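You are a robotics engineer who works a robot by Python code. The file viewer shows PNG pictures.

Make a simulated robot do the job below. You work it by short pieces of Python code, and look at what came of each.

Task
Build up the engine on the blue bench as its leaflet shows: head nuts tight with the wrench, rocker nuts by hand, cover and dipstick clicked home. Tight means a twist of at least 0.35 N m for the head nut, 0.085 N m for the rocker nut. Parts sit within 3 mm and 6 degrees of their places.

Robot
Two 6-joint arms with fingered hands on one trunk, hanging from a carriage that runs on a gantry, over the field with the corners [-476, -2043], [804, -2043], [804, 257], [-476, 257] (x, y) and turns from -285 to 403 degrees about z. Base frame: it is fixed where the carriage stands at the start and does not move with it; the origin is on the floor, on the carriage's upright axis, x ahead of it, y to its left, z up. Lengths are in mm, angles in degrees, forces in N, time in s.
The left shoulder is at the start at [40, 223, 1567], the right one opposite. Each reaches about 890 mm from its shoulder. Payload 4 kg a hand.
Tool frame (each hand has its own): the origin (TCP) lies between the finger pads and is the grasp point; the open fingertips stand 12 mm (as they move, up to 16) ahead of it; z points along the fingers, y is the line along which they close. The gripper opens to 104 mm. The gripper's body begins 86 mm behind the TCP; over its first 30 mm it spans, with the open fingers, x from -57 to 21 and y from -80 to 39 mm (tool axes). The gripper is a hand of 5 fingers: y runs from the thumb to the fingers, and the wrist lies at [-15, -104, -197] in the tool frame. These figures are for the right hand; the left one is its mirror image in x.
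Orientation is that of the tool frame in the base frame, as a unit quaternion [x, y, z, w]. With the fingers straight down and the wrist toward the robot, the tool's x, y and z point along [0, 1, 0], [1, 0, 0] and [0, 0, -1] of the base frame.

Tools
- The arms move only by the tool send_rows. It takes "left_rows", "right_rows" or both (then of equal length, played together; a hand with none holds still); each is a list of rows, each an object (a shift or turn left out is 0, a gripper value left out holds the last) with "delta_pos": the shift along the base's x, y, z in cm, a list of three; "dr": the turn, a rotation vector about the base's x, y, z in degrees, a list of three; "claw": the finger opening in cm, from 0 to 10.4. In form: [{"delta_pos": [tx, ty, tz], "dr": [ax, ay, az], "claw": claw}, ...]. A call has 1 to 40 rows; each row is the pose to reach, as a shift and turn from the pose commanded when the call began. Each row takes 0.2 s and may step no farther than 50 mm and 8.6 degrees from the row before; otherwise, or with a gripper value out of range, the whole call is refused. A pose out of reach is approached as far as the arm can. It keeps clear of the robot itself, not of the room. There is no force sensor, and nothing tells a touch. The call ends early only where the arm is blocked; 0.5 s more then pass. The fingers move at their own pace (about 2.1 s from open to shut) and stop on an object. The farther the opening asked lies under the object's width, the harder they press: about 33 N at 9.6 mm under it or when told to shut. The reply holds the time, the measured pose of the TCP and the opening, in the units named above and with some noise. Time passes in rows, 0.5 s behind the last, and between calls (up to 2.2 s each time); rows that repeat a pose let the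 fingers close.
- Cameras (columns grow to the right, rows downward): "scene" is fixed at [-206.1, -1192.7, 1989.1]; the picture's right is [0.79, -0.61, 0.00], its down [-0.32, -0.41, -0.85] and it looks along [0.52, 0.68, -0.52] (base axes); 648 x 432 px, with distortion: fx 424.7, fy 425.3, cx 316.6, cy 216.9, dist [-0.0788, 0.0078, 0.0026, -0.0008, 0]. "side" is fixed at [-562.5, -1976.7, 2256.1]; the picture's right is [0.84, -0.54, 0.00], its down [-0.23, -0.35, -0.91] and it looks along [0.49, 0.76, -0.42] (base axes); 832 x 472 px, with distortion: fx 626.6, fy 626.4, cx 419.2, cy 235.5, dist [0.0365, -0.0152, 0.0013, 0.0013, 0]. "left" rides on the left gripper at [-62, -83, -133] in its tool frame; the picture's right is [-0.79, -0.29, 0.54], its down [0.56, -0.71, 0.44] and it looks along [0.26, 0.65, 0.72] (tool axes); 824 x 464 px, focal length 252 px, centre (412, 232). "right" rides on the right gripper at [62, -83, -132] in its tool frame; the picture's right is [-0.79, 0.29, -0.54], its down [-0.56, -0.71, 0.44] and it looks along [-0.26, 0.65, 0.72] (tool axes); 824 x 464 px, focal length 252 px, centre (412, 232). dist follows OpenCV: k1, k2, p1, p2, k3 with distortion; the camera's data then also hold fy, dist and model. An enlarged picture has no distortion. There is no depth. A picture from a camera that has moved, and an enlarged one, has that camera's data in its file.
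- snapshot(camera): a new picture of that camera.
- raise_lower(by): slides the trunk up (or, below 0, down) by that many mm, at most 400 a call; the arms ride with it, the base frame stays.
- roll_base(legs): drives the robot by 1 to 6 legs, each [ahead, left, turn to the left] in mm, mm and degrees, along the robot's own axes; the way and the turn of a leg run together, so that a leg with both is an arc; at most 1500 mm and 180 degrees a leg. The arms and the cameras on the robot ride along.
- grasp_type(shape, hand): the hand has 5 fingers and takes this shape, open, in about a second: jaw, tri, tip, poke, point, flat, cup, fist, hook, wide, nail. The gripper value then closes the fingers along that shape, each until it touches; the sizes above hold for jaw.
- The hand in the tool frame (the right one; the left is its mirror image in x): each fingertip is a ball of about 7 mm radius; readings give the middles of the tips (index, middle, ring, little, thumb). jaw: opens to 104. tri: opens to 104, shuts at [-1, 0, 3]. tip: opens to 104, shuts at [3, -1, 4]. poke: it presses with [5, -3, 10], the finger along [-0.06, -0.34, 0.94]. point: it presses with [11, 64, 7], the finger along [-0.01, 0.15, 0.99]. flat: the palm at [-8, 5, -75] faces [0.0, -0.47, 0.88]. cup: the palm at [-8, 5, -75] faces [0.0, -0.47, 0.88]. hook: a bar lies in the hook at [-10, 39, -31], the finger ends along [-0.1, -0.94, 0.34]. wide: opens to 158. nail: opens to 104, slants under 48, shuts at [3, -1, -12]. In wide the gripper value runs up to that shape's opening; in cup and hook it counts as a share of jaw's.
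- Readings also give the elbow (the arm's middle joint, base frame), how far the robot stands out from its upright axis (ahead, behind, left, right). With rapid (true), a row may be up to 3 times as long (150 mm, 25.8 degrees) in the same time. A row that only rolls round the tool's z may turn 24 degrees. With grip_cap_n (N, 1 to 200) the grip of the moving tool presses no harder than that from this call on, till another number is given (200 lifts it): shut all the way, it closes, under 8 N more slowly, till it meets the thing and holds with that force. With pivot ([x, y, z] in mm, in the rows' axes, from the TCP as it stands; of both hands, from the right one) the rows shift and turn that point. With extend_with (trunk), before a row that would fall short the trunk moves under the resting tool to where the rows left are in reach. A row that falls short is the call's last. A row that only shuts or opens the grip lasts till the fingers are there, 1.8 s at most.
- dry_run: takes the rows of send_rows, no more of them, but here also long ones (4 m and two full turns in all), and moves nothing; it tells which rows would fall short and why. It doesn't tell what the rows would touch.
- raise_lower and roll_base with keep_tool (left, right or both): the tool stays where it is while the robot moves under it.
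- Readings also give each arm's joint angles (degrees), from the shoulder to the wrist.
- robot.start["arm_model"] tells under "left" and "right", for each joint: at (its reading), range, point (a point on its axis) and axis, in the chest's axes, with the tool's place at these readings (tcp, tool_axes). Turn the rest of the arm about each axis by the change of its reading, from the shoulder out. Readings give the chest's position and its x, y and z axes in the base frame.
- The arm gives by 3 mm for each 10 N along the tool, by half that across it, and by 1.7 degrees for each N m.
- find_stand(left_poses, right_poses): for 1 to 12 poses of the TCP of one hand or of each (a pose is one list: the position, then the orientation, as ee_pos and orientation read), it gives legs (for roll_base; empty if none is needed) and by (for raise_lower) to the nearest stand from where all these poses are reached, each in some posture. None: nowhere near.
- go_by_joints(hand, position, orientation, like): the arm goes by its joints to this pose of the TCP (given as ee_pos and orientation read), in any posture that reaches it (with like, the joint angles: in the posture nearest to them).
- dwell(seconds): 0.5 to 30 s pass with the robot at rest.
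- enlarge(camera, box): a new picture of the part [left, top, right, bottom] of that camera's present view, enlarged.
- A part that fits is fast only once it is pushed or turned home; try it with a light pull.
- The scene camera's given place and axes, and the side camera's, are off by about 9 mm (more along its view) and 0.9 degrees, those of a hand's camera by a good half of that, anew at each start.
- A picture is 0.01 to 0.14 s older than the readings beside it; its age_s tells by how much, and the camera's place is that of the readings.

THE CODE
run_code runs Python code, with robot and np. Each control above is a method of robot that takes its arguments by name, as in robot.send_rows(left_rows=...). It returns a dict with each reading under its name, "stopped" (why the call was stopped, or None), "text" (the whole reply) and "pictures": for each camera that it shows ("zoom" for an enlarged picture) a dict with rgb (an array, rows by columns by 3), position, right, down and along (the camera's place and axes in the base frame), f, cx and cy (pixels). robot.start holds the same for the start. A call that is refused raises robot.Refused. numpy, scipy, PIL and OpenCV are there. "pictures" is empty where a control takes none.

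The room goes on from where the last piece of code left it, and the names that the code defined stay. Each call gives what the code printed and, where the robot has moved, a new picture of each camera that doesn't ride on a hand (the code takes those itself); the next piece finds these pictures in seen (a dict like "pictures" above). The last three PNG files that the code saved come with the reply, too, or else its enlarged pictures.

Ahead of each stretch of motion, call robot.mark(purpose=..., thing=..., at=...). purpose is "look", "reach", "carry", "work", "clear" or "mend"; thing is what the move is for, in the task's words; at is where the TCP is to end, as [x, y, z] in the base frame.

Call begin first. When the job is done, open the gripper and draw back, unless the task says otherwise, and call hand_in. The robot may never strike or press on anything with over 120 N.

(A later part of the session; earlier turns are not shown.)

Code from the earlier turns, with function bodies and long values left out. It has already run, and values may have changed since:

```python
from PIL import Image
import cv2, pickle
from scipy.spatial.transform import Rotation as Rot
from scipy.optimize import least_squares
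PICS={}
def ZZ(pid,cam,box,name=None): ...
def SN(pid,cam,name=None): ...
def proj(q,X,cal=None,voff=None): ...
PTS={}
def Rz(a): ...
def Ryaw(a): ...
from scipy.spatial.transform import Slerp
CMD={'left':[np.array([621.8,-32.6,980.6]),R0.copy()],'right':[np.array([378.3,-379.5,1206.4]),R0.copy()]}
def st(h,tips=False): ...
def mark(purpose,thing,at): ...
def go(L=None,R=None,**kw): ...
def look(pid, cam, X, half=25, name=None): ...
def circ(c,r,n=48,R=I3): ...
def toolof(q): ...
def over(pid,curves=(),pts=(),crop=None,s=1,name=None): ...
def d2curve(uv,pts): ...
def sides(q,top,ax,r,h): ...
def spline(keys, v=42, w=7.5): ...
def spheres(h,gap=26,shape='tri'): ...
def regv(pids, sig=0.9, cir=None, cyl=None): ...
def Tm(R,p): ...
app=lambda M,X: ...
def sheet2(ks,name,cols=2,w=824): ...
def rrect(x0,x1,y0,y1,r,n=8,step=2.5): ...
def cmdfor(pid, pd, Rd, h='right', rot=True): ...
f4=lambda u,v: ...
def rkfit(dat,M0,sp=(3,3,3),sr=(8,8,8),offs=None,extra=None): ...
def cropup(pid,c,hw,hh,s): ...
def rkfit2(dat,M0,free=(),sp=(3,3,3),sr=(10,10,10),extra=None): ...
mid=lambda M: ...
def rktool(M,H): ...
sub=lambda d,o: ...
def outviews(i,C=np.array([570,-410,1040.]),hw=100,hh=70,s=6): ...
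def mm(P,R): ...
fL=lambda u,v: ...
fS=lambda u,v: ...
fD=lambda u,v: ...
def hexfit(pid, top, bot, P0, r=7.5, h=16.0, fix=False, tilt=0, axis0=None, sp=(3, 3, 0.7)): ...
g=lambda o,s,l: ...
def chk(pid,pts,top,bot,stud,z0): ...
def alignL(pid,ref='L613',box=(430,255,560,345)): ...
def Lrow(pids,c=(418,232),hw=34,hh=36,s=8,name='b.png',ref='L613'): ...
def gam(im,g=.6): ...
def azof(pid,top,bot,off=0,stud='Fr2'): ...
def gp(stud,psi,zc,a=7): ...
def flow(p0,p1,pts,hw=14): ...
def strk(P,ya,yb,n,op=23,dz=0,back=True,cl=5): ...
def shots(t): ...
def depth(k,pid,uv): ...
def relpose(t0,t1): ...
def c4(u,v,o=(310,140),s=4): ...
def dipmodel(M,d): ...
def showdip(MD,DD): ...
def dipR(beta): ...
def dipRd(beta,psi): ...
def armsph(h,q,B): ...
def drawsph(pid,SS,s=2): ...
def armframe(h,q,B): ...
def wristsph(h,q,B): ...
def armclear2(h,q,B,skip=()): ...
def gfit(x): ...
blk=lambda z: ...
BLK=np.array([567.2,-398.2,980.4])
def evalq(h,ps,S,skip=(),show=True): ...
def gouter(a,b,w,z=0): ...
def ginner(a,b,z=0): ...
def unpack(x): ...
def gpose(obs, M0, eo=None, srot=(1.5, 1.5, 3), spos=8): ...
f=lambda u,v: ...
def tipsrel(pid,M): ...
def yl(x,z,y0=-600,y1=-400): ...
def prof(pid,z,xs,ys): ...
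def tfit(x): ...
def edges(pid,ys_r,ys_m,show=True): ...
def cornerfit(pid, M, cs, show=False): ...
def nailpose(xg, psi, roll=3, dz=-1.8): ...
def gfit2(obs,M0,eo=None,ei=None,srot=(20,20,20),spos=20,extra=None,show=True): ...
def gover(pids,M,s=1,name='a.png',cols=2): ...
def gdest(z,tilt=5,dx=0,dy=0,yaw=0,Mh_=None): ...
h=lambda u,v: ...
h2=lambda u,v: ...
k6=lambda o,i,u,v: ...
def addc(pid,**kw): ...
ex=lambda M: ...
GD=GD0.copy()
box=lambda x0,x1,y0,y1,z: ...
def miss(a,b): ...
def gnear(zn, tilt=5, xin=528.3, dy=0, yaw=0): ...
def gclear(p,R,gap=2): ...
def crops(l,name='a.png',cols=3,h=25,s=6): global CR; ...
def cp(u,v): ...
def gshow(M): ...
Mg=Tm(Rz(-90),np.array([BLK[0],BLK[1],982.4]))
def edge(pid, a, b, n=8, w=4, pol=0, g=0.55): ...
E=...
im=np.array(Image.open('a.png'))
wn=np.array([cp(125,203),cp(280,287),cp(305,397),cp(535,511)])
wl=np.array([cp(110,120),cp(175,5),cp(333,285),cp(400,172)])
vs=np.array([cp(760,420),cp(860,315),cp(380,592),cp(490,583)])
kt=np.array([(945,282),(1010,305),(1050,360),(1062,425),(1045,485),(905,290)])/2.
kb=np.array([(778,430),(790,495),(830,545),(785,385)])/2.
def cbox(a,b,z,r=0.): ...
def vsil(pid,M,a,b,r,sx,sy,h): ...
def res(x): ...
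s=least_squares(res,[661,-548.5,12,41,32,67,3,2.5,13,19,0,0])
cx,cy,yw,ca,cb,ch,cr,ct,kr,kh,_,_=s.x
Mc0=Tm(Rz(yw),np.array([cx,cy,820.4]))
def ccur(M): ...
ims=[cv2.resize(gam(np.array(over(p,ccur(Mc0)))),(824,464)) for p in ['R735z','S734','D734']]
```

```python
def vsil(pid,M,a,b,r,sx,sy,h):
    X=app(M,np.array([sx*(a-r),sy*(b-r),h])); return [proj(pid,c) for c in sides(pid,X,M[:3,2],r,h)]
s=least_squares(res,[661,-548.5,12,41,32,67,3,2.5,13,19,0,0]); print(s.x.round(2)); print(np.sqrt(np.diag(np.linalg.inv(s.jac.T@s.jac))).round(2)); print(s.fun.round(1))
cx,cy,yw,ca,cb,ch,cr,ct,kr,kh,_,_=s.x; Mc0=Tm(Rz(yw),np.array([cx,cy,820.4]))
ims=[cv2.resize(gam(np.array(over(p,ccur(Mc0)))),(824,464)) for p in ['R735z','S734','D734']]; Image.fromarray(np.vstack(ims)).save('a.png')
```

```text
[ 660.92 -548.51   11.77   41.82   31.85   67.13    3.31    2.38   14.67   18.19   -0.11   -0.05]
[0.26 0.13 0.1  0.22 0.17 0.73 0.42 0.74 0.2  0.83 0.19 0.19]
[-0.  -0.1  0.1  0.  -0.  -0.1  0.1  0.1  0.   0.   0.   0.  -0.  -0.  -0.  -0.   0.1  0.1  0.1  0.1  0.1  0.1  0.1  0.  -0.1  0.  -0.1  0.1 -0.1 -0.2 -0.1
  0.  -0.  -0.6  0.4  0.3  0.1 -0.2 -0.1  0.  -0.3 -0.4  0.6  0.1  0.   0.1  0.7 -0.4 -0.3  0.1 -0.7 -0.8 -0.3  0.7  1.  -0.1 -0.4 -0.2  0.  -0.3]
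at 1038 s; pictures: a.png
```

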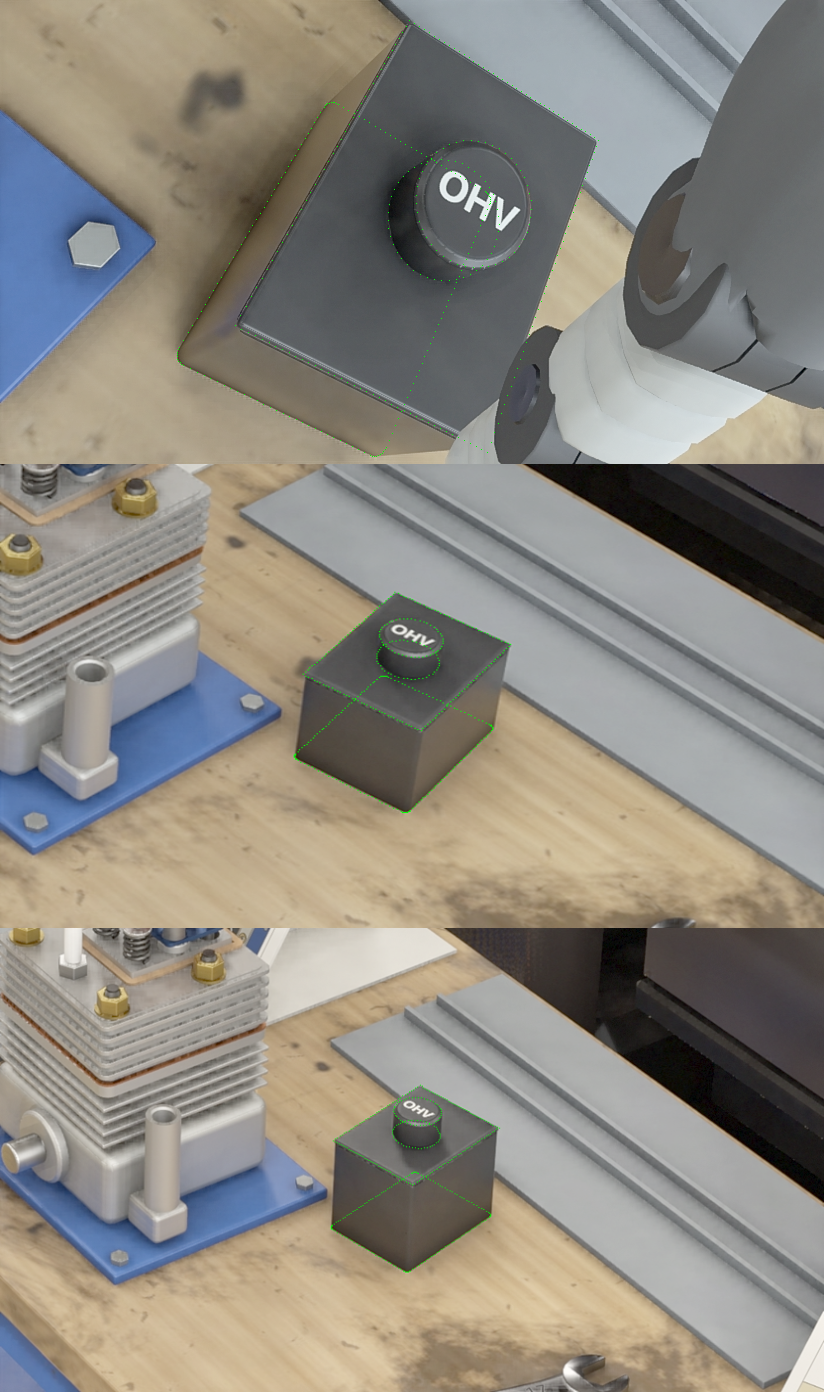

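```python
CV=dict(a=ca,b=cb,h=ch,r=cr,t=ct,kr=kr,kh=kh)
Rk=Ryaw(11.8); pk=np.array([cx,cy,900.8])-Rk@np.array([-.5,.4,0])
pc,Rc=cmdfor('R735z',pk,Rk); print(pk,pc,CMD['right'][0])
mark('reach','cover',pk)
p,R=CMD['right']
rows=[(p+(pc-p)*np.array([min(1,f*1.5),min(1,f*1.5),f]),Rc,44) for f in (.2,.45,.68,.86,.96,1)]
r=go(R=rows); st('right',True)
SN('R736','right','a.png'); look('R736z','right',[660,-548,880],half=55,name='b.png'); look('S736','scene',[660,-548,890],half=50,name='c.png')
```

```text
[ 660.42 -548.1   900.8 ] [ 661.45 -549.13  900.68] [ 660.7 -548.5  970. ]
right t 1040.1 pos [ 661.3 -548.6  899.6] yaw 11.9 err [-0.15  0.53 -1.08] [-0.03 -0.06 -0.01] gap 41.6 q [10, 29, 0, 60, 46, -39, -26]
right t 1040.1 pos [ 661.3 -548.6  899.6] yaw 11.9 err [-0.15  0.53 -1.08] [-0.03 -0.06 -0.01] gap 41.6 q [10, 29, 0, 60, 46, -39, -26]
   tips [[7.9, 27.3, 3.8], [-9.6, 28.5, 3.3], [-26.2, -7.9, -55.8], [-42.1, -9.7, -62.0], [1.0, -27.1, 1.7]]
at 1040 s; pictures: scene, side, a.png, b.png, c.png
```

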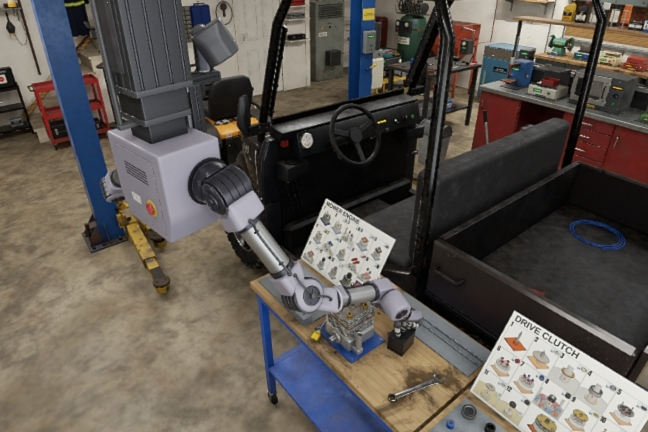

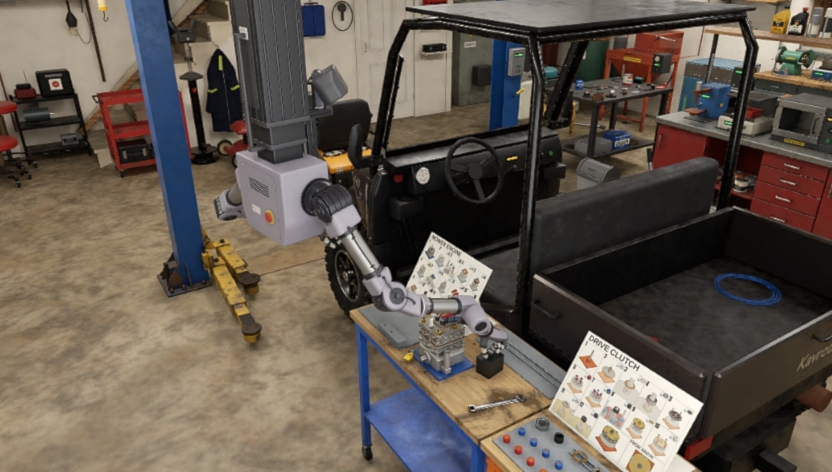

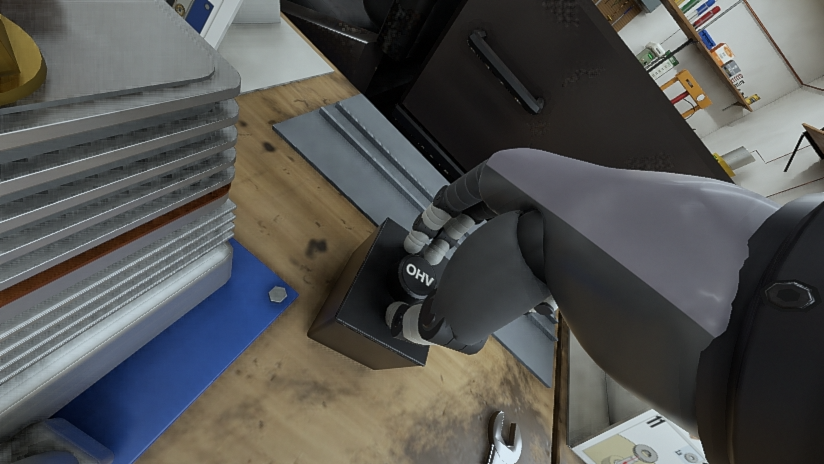

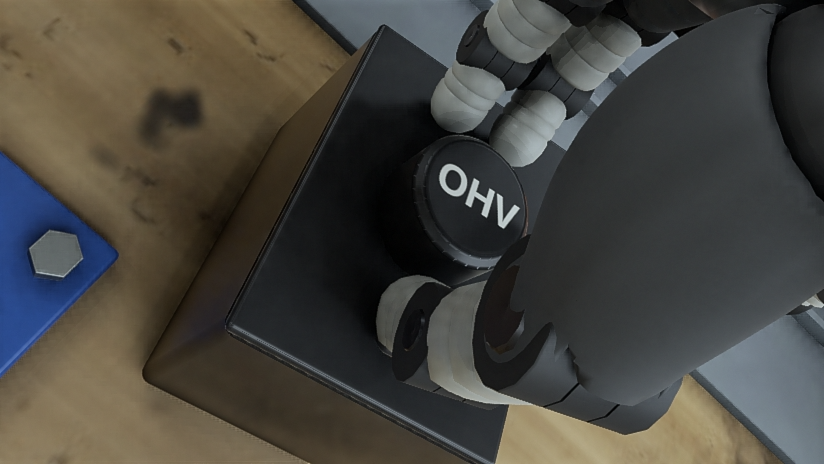

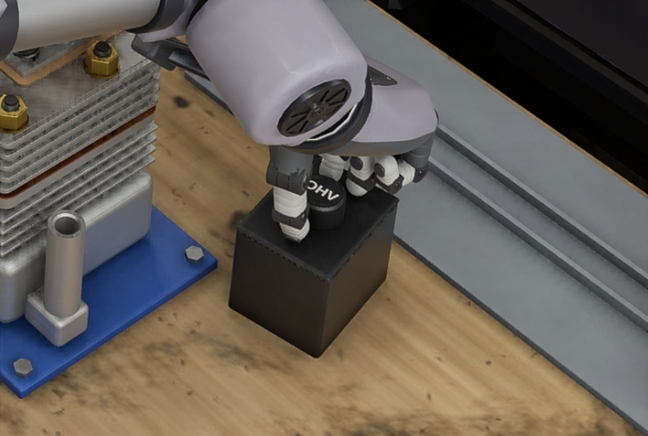

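```python
p,R=CMD['right']
r=go(R=[(p,R,15),(p,R,None)],cap=25); st('right',True)
ZZ('R737z','right',[300,215,520,375],'a.png'); look('R737y','right',[660,-548,880],half=55,name='b.png'); look('S737','scene',[660,-548,890],half=50,name='c.png')
```

```text
right t 1041.8 pos [ 661.2 -548.8  900. ] yaw 11.9 err [-0.25  0.33 -0.68] [-0.01 -0.22 -0.01] gap 19.8 q [10, 29, 0, 60, 46, -39, -26]
right t 1041.8 pos [ 661.2 -548.8  900. ] yaw 11.9 err [-0.25  0.33 -0.68] [-0.01 -0.22 -0.01] gap 19.8 q [10, 29, 0, 60, 46, -39, -26]
   tips [[6.8, 17.3, 4.1], [-10.5, 17.1, 3.8], [-26.9, -7.1, -63.4], [-41.5, -8.7, -68.0], [-0.6, -20.4, 2.8]]
at 1042 s; pictures: scene, side, a.png, b.png, c.png
```

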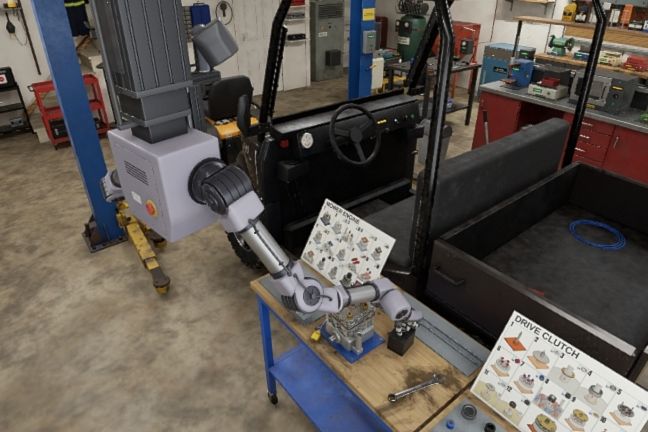

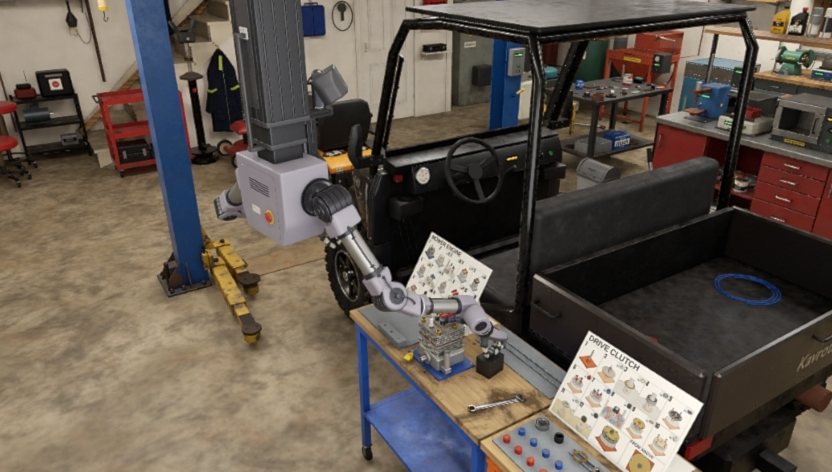

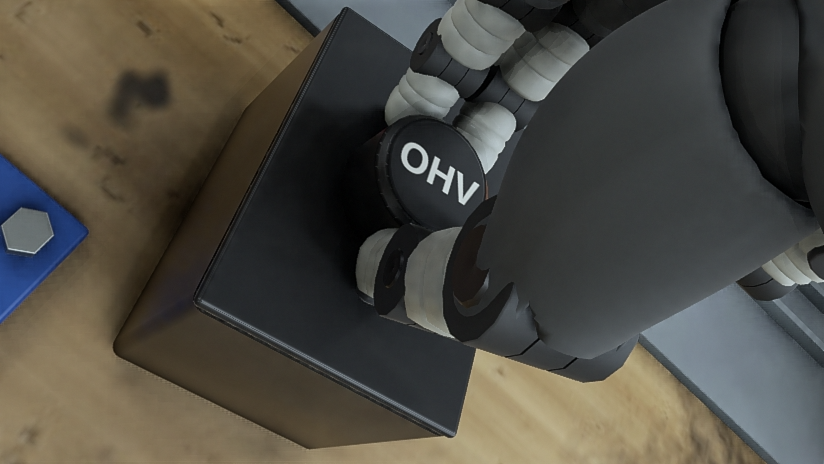

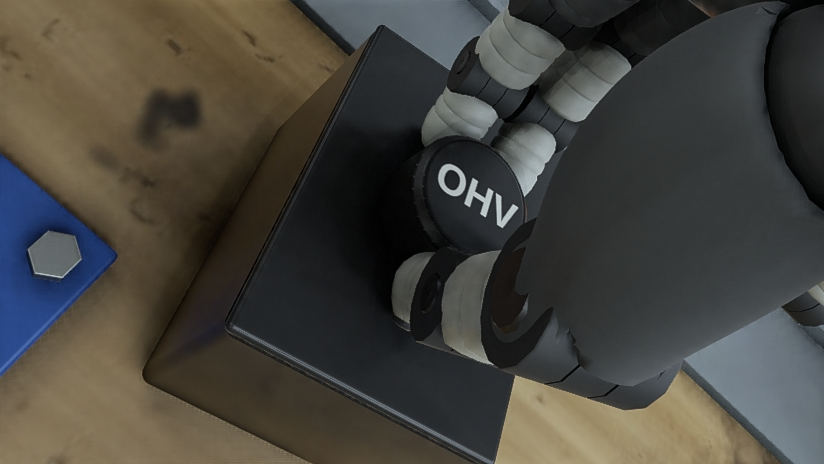

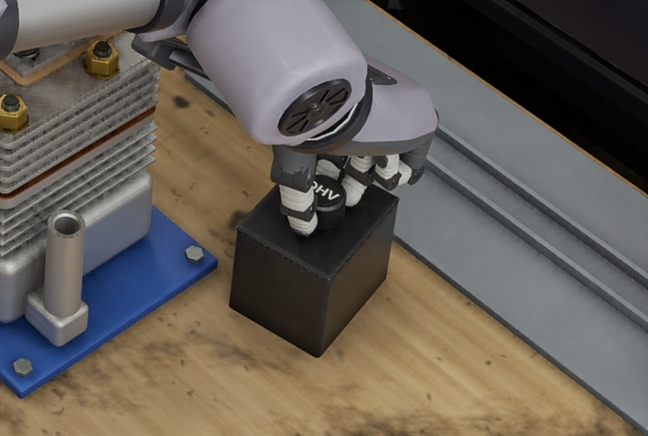

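```python
addc('R737z',bBR=(27.5,230.5)); regv(['R737z'],sig=1.5)
pt,Rt=toolof('R737z'); Mch=np.linalg.inv(Tm(Rt,pt))@Mc0; print(Mch)
def cdest(z,dx=0,dy=0,yaw=0):
    T=Tm(Rz(yaw),np.array([BLK[0]+dx,BLK[1]+dy,z]))@np.linalg.inv(Mch); return T[:3,3],T[:3,:3]
pd,Rd=cdest(1052); p,R=CMD['right']; Rm=Slerp([0,1],Rot.from_matrix([R,Rd]))
keys=[(p,R),(p+[0,0,50],R),(np.array([652,-537,1070.]),Rm(.3).as_matrix()),(np.array([612,-472,1134.]),Rm(.7).as_matrix()),(pd,Rd)]
rows=[(p+[0,0,4],R,None),(p+[0,0,14],R,None)]+spline([(p+[0,0,14],R)]+keys[1:],v=24,w=6)
rows=rows[:-1]+[((rows[-2][0]*.3+pd*.7),Rd,None),(pd,Rd,None)]
Pc=np.r_[cbox(ca,cb,0,cr)[::3],cbox(ca,cb,30,cr)[::3]]; Sc=np.c_[app(Mch,Pc),np.zeros(len(Pc))]
o=evalq('right',rows,np.r_[spheres('right',20,'tri'),Sc],skip=('cover','knob','bench'))
assert o[:,2].min()>5 and o[:,3].min()>40 and o[:,0].min()>7
mark('carry','cover',cdest(982.4)[0])
r=go(R=rows); st('right',True)
SN('R738','right','a.png'); ZZ('R738z','right',[240,215,540,384],'b.png'); look('L738','left',[560,-398,1050],half=45,name='c.png')
```

```text
R737z off [0.33 0.2  0.11] [ 0.   -0.01  0.  ] res [ 0. -0.]
[[-0.    1.    0.    0.34]
 [ 1.    0.    0.   -0.87]
 [ 0.    0.   -1.   79.32]
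 [ 0.    0.    0.    1.  ]]
[ 661. -549.  905.] 12 m 29 step 1 42.8 matR (79.0, 'rn2') [ 10.  29.   0.  61.  46. -40. -26.]
[ 661. -549.  915.] 12 m 28 step 3 43.8 matR (83.0, 'rn2') [  9.  30.   0.  64.  45. -41. -23.]
[ 661. -549.  938.] 12 m 27 step 6 53.7 matR (95.0, 'rn2') [  7.  32.   0.  70.  43. -44. -19.]
[ 661. -549.  961.] 12 m 26 step 5 62.5 engine (109.0, 'rn2') [  5.  33.   0.  76.  42. -46. -14.]
[ 661. -548.  984.] 11 m 24 step 5 61.2 engine (124.0, 'rn2') [  3.  35.   0.  81.  41. -49.  -9.]
[ 659. -546. 1007.] 10 m 23 step 5 58.9 engine (139.0, 'rn2') [  1.  37.   0.  86.  40. -51.  -5.]
[ 657. -544. 1030.] 10 m 22 step 5 55.8 engine (155.0, 'rn2') [ -0.  40.   0.  90.  40. -53.  -0.]
[ 655. -540. 1053.] 9 m 20 step 5 51.6 engine (171.0, 'rn2') [ -2.  42.   0.  95.  39. -55.   5.]
[ 651. -536. 1075.] 8 m 18 step 5 48.2 engine (187.0, 'rn2') [ -3.  45.   0. 100.  39. -57.  10.]
[ 645. -525. 1094.] 7 m 17 step 6 49.0 engine (200.0, 'rn2') [ -5.  46.   0. 104.  37. -59.  15.]
[ 636. -512. 1111.] 6 m 16 step 5 52.8 nC (211.0, 'rn2') [ -7.  47.   0. 109.  35. -61.  20.]
[ 627. -496. 1125.] 5 m 16 step 5 45.4 rk2 (221.0, 'rn2') [ -8.  48.   0. 114.  33. -64.  25.]
[ 615. -478. 1133.] 4 m 17 step 4 29.6 rn2 (228.0, 'rn2') [ -9.  46.   0. 118.  30. -68.  28.]
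[ 603. -458. 1134.] 3 m 18 step 5 12.9 rn2 (231.0, 'rn2') [ -9.  41.   0. 122.  25. -72.  28.]
[ 592. -438. 1134.] 2 m 15 step 6 10.2 rn2 (236.0, 'rn1') [ -9.  36.   0. 125.  21. -76.  27.]
[ 580. -418. 1133.] 1 m 13 step 7 8.5 rn1 (233.0, 'plug') [ -9.  29.   0. 127.  16. -80.  25.]
[ 571. -405. 1132.] 0 m 12 step 5 8.6 rn1 (232.0, 'plug') [ -8.  24.   0. 128.  11. -82.  23.]
[ 568. -399. 1131.] 0 m 11 step 2 12.1 rn1 (233.0, 'plug') [ -8.  22.   0. 129.  10. -83.  22.]
min margin 11.0 max step 7 min clear 8.5 arm 79
right t 1045.8 pos [ 564.7 -396.9 1131.3] yaw 0.1 err [-3.05  1.8  -0.02] [ 0.04 -0.09  0.02] gap 19.8 q [-9, 22, 0, 129, 10, -83, 22]
right t 1045.8 pos [ 564.7 -396.9 1131.3] yaw 0.1 err [-3.05  1.8  -0.02] [ 0.04 -0.09  0.02] gap 19.8 q [-9, 22, 0, 129, 10, -83, 22]
   tips [[6.8, 17.3, 4.1], [-9.9, 15.7, 3.4], [-27.0, -4.8, -65.8], [-42.9, -7.4, -71.0], [-0.2, -20.4, 2.7]]
at 1046 s; pictures: scene, side, a.png, b.png, c.png
```

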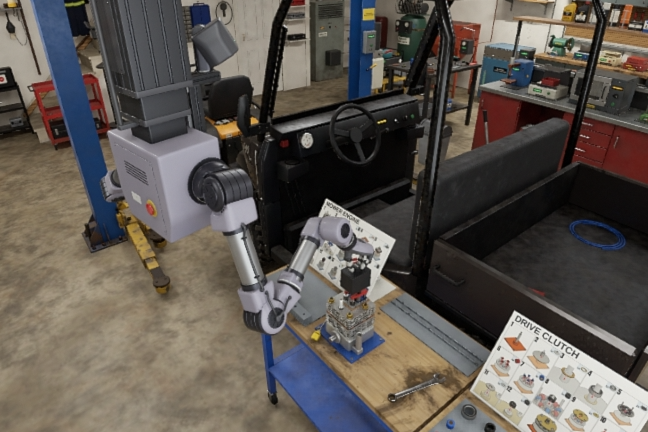

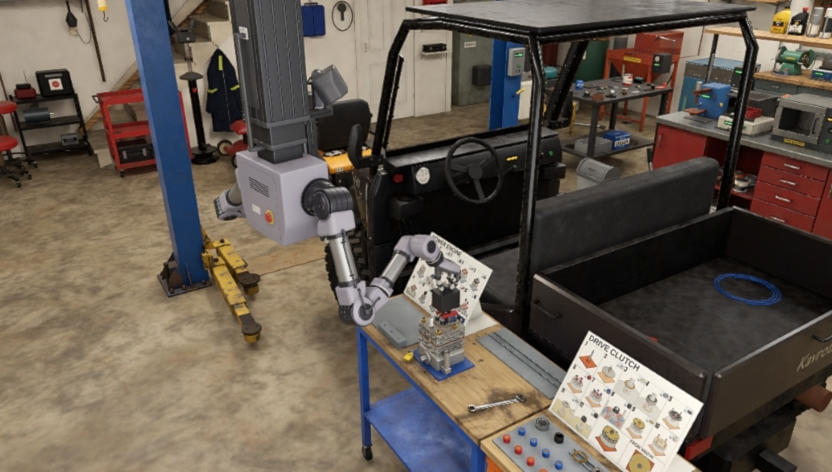

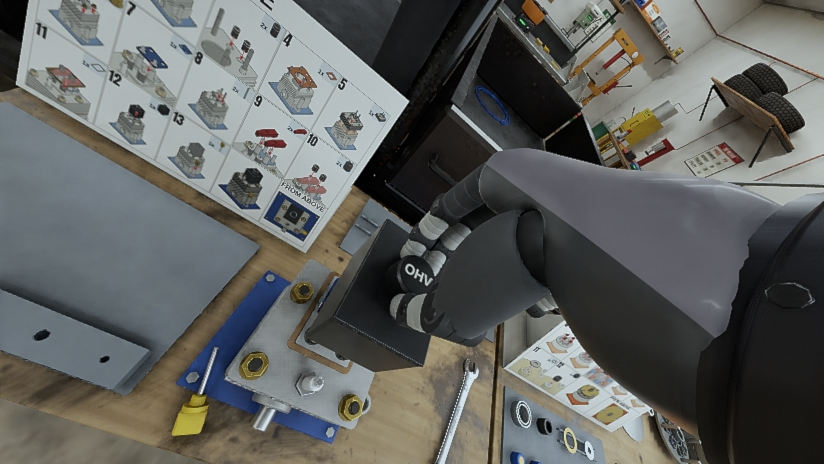

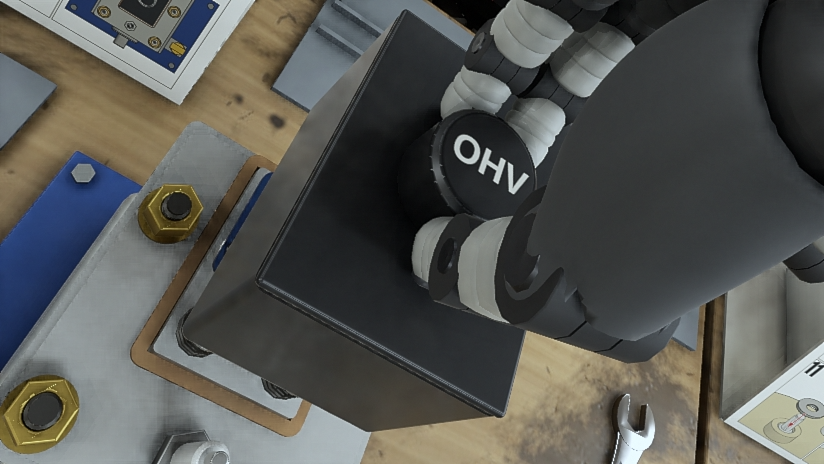

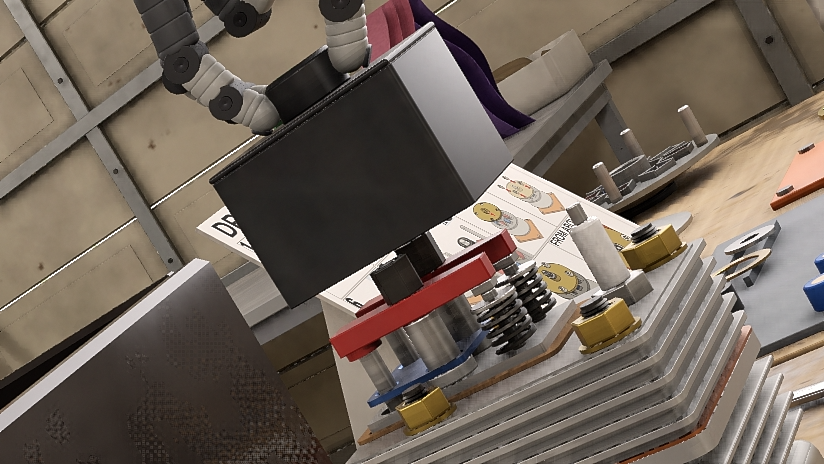

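```python
ZZ('R738a','right',[230,275,370,354]); ZZ('R738b','right',[240,350,380,429]); ZZ('R738c','right',[235,335,445,453])
print(PTS['sA'],proj('R738c',PTS['sA']),proj('R738c',PTS['sD']),proj('R738c',PTS['Fplug']),proj('R738z',PTS['sB']))
crops([('R738z',proj('R738z',PTS['sB'])),('R738c',proj('R738c',PTS['sA'])),('R738c',proj('R738c',PTS['sD'])),('R738c',proj('R738c',PTS['Fplug']))],cols=2,h=30,s=6)
im=np.array(Image.open('a.png')); Image.fromarray(gam(im,.7)).save('a.png')
```

```text
[ 501.24 -350.53  996.36] [ 85.58 116.8 ] [471.39 287.5 ] [328.45 192.45] [179.39 205.04]
R738z [149 175]
R738c [55 86]
R738c [441 257]
R738c [298 162]
at 1046 s; pictures: a.png
```

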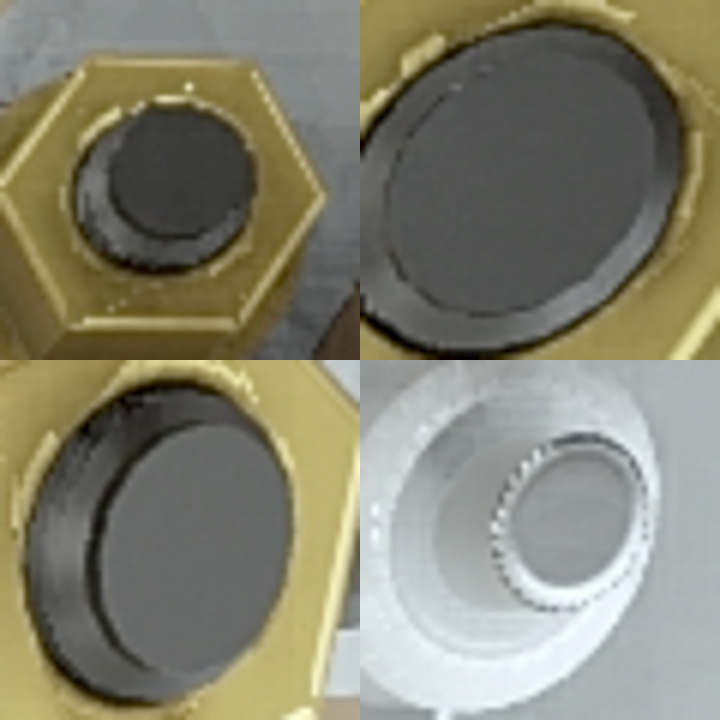

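```python
addc('R738z',sB=cp(181,171)); addc('R738c',sA=cp(521,186),sD=cp(197,549),Fplug=cp(573,517)); regv(['R738z','R738c'],sig=1.5)
def csegs(pid,M,which):
    a,b,h,r,t=[CV[k] for k in 'abhrt']; L=lambda p,q:np.array([p,q],float); S={}
    S['bl']=L([-a+6,b,0],[a-6,b,0]); S['bn']=L([-a,b-6,0],[-a,-b+6,0]); S['br']=L([-a+6,-b,0],[a-6,-b,0])
    S['tf']=L([a-.25,b-3,h-.25],[a-.25,b-19,h-.25]); S['tr']=L([-a+3,-b+.25,h-.25],[-a+14,-b+.25,h-.25])
    out={k:app(M,v) for k,v in S.items()}
    for nm,(sx,sy) in dict(vFL=(1,1),vNR=(-1,-1),vFR=(1,-1),vNL=(-1,1)).items():
        X=app(M,np.array([sx*(a-r),sy*(b-r),h-8])); cs=sides(pid,X,M[:3,2],r,h-12); c0=proj(pid,app(M,np.array([0,0,h/2.])))
        cs=max(cs,key=lambda c:np.abs(d2curve(proj(pid,c),[c0])[0])); out[nm]=np.array([cs[0],cs[-1]])
    return {k:out[k] for k in which}
def cfit(M0,views,w=(6,3),show=True,prior=(3,3,3,2,2,2),extra=None):
    M=M0
    for ww in w:
        obs=[]
        for pid,which in views.items():
            for k,sg in csegs(pid,M,which).items():
                uv=proj(pid,sg); obs.append((pid,k,edge(pid,uv[0],uv[1],n=10 if k[0]!='t' else 5,w=ww)))
        def un(x): return Tm(Rot.from_rotvec(np.radians(x[3:6])).as_matrix()@M0[:3,:3],M0[:3,3]+x[:3])
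        def res(x):
            Mx=un(x); o=[x/np.array(prior)]; SS={pid:csegs(pid,Mx,wh) for pid,wh in views.items()}
            for pid,k,pts in obs:
                uv=proj(pid,SS[pid][k]); d=uv[1]-uv[0]; d/=np.linalg.norm(d); o.append(((pts-uv[0])@[-d[1],d[0]])/1.)
            return np.concatenate(o)
        s=least_squares(res,np.zeros(6),loss='soft_l1',f_scale=.5); M=un(s.x)
    if show:
        print('d',s.x.round(2),'sd',np.sqrt(np.diag(np.linalg.inv(s.jac.T@s.jac))).round(2)); i=6
        for pid,k,pts in obs: print(pid,k,s.fun[i:i+len(pts)].round(1)); i+=len(pts)
        print('bottom centre',M[:3,3],'off',M[:2,3]-BLK[:2],'rot',np.degrees(Rot.from_matrix(M[:3,:3]).as_rotvec()))
    return M
pt,Rt=toolof('R738z'); M0=Tm(Rt,pt)@Mch; print(M0[:3,3])
M=cfit(M0,{'R738z':['bl','bn','tf','tr','vFL','vNR']})
ims=[gam(np.array(over(p,ccur(M)))) for p in ['R738z','L738']]; Image.fromarray(np.vstack(ims)).save('a.png')
```

```text
R738z off [ 0.03 -0.36 -2.39] [-0.   -0.04 -0.04] res [ 0.3 -0.3  2.1 -0.6 -0.1 -0.3 -3.2  3.5]
[ 566.06 -397.56 1049.68]
d [-0.95 -1.03  0.08 -1.27  0.42 -1.39] sd [0.12 0.11 0.27 0.22 0.19 0.14]
R738z bl [ 0.5  0.8  0.3 -0.2  0.1 -0.2 -0.2  0.1 -0.2 -0.9]
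R738z bn [ 2.  -0.3 -0.  -0.   0.8  0.5 -0.2 -0.2 -0.2 -0.5]
R738z tf [-0.2 -0.2 -0.2 -0.2 -0.2]
R738z tr [-0.1 -0.1 -0.3 -0.3 -0.3]
R738z vFL [-2.6 -0.1 -0.  -0.3  0.   0.  -0.2  0.1  0.1  0.1]
R738z vNR [ 0.2  0.   0.   0.   0.  -0.2 -0.2 -0.2 -0.1 -0.4]
bottom centre [ 565.11 -398.58 1049.76] off [-2.09 -0.38] rot [-1.13  0.33 -1.25]
at 1046 s; pictures: a.png
```

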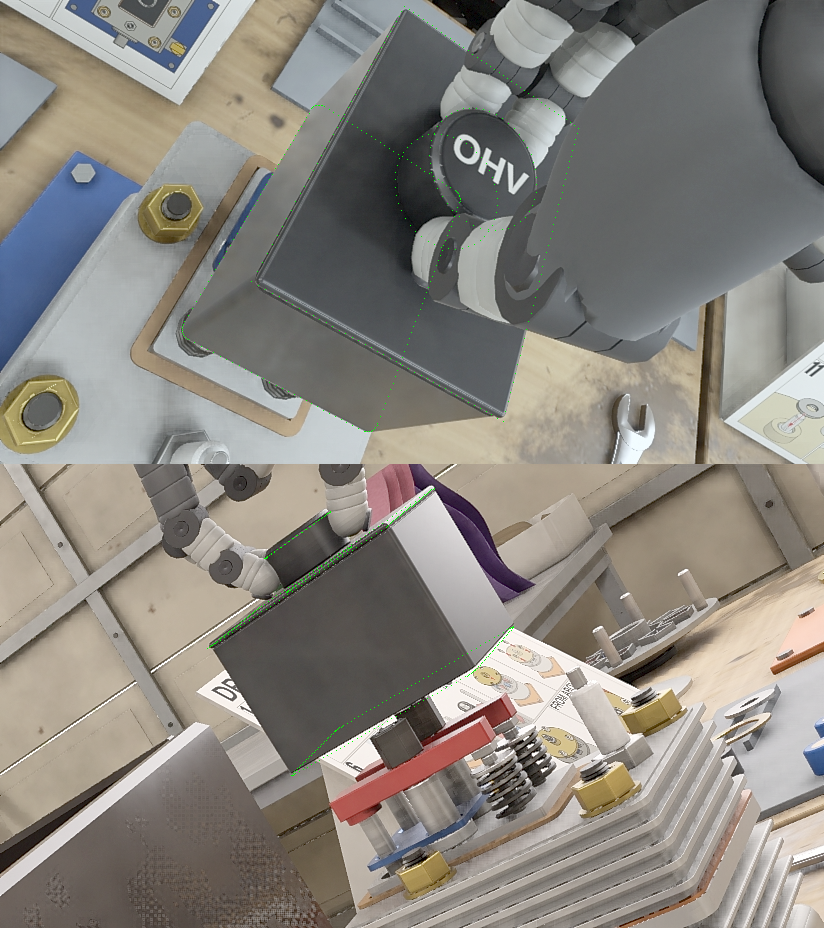

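```python
Mref=cfit(Mc0,{'R737z':['bl','bn','tf','tr','vFL','vNR']},w=(3,3))
look('S738','scene',[567,-398,1050],half=70); 
M2=cfit(M,{'R738z':['bl','bn','tf','tr','vFL','vNR'],'L738':['bl','bn','vFL','vNR']},w=(3,3))
blkc=[blk(986.4),app(Mg,gouter(*GD))]
Image.fromarray(gam(np.array(over('S738',ccur(M)+blkc,s=2)))).save('a.png')
```

```text
d [ 0.25 -0.12  0.35 -0.17 -0.09  0.25] sd [0.09 0.09 0.22 0.18 0.17 0.11]
R737z bl [-0.3 -0.3 -0.  -0.  -0.   1.7  1.7 -0.1 -0.1 -0.1]
R737z bn [-0.2  0.   0.   0.   0.   0.   0.  -0.  -0.  -0. ]
R737z tf [0.  0.1 0.1 0.1 0.1]
R737z tr [0. 0. 0. 0. 0.]
R737z vFL [-0.1  0.2  0.2 -0.1 -0.  -0.   0.   0.   0.3  0.1]
R737z vNR [-0.  -0.  -0.   0.   0.   0.   0.   0.   0.  -0.2]
bottom centre [ 661.17 -548.64  820.75] off [  93.97 -150.44] rot [-0.18 -0.07 12.02]
d [-0.35  0.16  1.18 -0.36 -0.21 -0.22] sd [0.15 0.12 0.18 0.24 0.24 0.18]
R738z bl [ 1.1  1.4  0.6  0.1  0.1 -0.2 -0.2 -0.2 -0.5 -1.2]
R738z bn [ 1.6 -0.7 -0.5 -0.5  0.   1.8 -0.7 -1.  -1.  -1. ]
R738z tf [1.4 1.4 1.4 1.4 1.4]
R738z tr [-0.3 -0.6 -0.6 -0.6 -0.8]
R738z vFL [-0.9 -0.9 -0.7 -0.4 -0.5 -0.2 -0.2 -0.  -0.   0.2]
R738z vNR [1.9 1.6 1.6 1.3 1.3 1.3 1.3 1.  1.  1. ]
L738 bl [ 1.4  1.1  0.9 -1.1  0.6  0.6  0.4  0.4 -0.1 -0.4]
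L738 bn [-0.6 -0.6 -0.4 -0.4 -0.2 -0.2 -0.2  0.   0.   0.3]
L738 vFL [-0.2 -0.5 -0.5 -0.2 -0.5 -0.5 -0.5 -0.5 -0.5 -0.5]
L738 vNR [-0.9 -0.9 -1.2 -1.2 -1.2 -1.2 -1.  -1.  -1.2 -1. ]
bottom centre [ 564.76 -398.42 1050.94] off [-2.44 -0.22] rot [-1.48  0.12 -1.47]
at 1046 s; pictures: a.png
```

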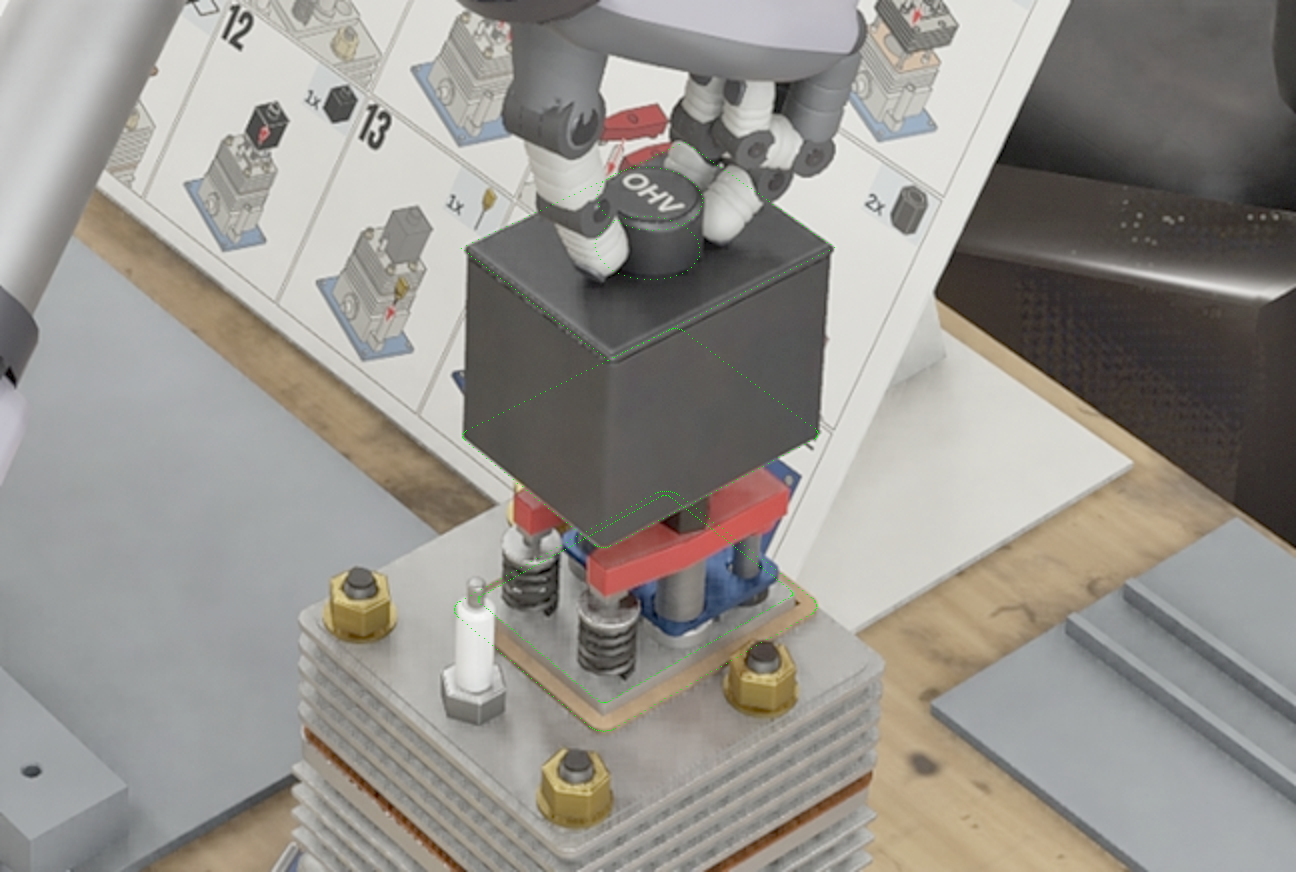

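```python
Mch=np.linalg.inv(Tm(Rt,pt))@M
pd,Rd=cdest(1013); pc,Rc=cmdfor('R738z',pd,Rd); p,R=CMD['right']; print(pc-p)
rows=[(p+(pc-p)*np.array([min(1,f*4),min(1,f*4),f]),Rc,None) for f in (.1,.25,.45,.65,.85,1)]
r=go(R=rows)
def cviews(n):
    SN('R%d'%n,'right'); ZZ('R%dz'%n,'right',[240,215,540,384]); 
    q=PICS['R%d'%n]; c=(proj(q,PTS['sA'])+proj(q,PTS['sD']))/2; ZZ('R%dc'%n,'right',[c[0]-120,min(464-135,c[1]-67),c[0]+120,min(464,c[1]+68)])
    look('L%d'%n,'left',[560,-398,1020],half=45); look('S%d'%n,'scene',[567,-398,1020],half=70)
    sheet2(['R%dz'%n,'R%dc'%n,'L%d'%n,'S%d'%n],'b.png')
    crops([('R%dz'%n,proj('R%dz'%n,PTS['sB'])),('R%dc'%n,proj('R%dc'%n,PTS['sA'])),('R%dc'%n,proj('R%dc'%n,PTS['sD'])),('R%dc'%n,proj('R%dc'%n,PTS['Fplug']))],cols=2,h=30,s=6)
    im=np.array(Image.open('a.png')); Image.fromarray(gam(im,.7)).save('a.png')
cviews(739)
```

```text
[  1.65  -1.15 -36.76]
right t 1047.4 pos [ 570.  -400.1 1094.4] yaw 1.1 err [ 0.61 -0.25 -0.16] [ 0.05  0.08 -0.17] gap 19.8 q [-11, 21, 0, 124, 10, -75, 21]
R739z [168 148]
R739c [189 110]
R739c [572 289]
R739c [432 190]
at 1047 s; pictures: scene, side, b.png, a.png
```

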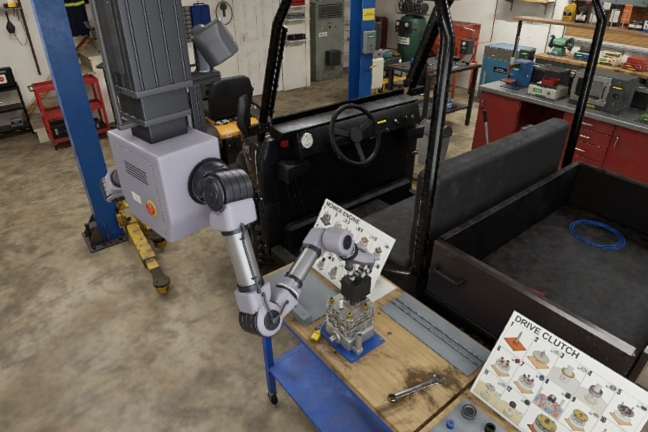

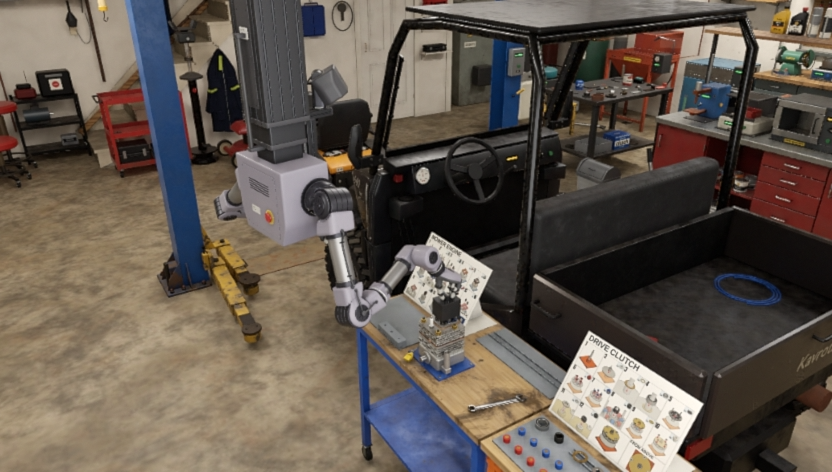

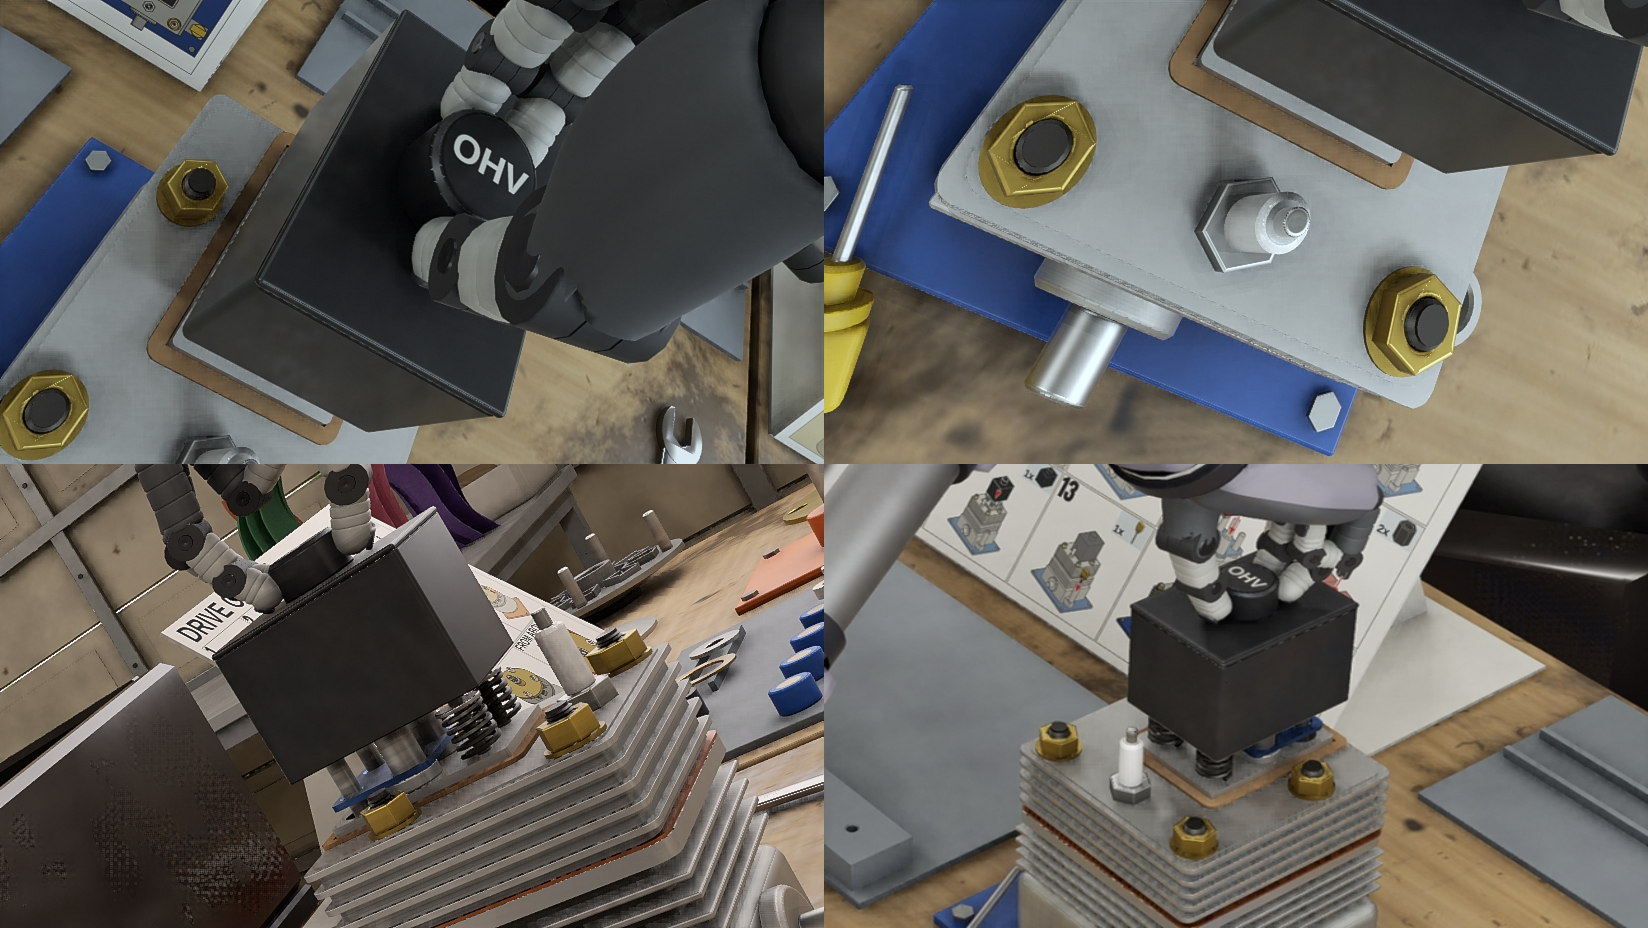

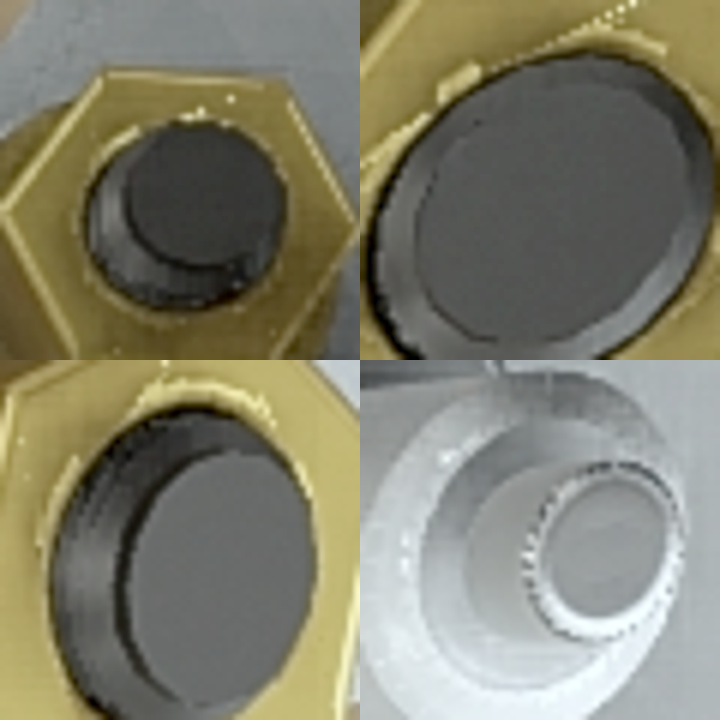

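```python
addc('R739z',sB=cp(205,194)); addc('R739c',sA=cp(551,212),sD=cp(224,578),Fplug=cp(607,546)); regv(['R739z','R739c'],sig=1.5)
pt,Rt=toolof('R739z'); M0=Tm(Rt,pt)@Mch; print(M0[:3,3])
M=cfit(M0,{'R739z':['bl','bn','tf','tr','vFL','vNR']},w=(3,3))
ims=[gam(np.array(over(p,ccur(M)+blkc))) for p in ['R739z','R739c','L739']]; Image.fromarray(np.vstack(ims)).save('a.png')
Image.fromarray(gam(np.array(over('S739',ccur(M)+blkc,s=2)))).save('b.png')
```

```text
R739z off [ 0.39  0.98 -2.37] [ 0.02 -0.05 -0.02] res [ 0.2 -0.8  2.  -0.3 -0.2 -0.5 -3.   3.7]
[ 568.14 -398.72 1013.47]
d [-0.05  0.37 -0.15  0.51  0.16 -0.16] sd [0.15 0.19 0.3  0.32 0.23 0.17]
R739z bl [ 0.6 -1.1 -1.1 -1.1 -1.1 -1.  -0.8 -0.7  1.   0.3]
R739z bn [ 0.4  0.2 -0.1 -0.  -0.3 -0.5 -0.5 -0.7 -0.9 -0.9]
R739z tf [ 0.4  0.2  0.2 -0.  -0. ]
R739z tr [ 0.2  0.2 -0.  -0.  -0. ]
R739z vFL [-2.2  0.4  0.4  0.4 -0.1 -0.3 -0.3 -0.6 -0.  -0.5]
R739z vNR [ 0.2  0.2  0.2 -0.  -0.3 -0.3 -0.5 -0.5 -0.5 -0.7]
bottom centre [ 568.08 -398.34 1013.32] off [ 0.88 -0.14] rot [ 0.37  0.35 -0.39]
at 1047 s; pictures: a.png, b.png
```

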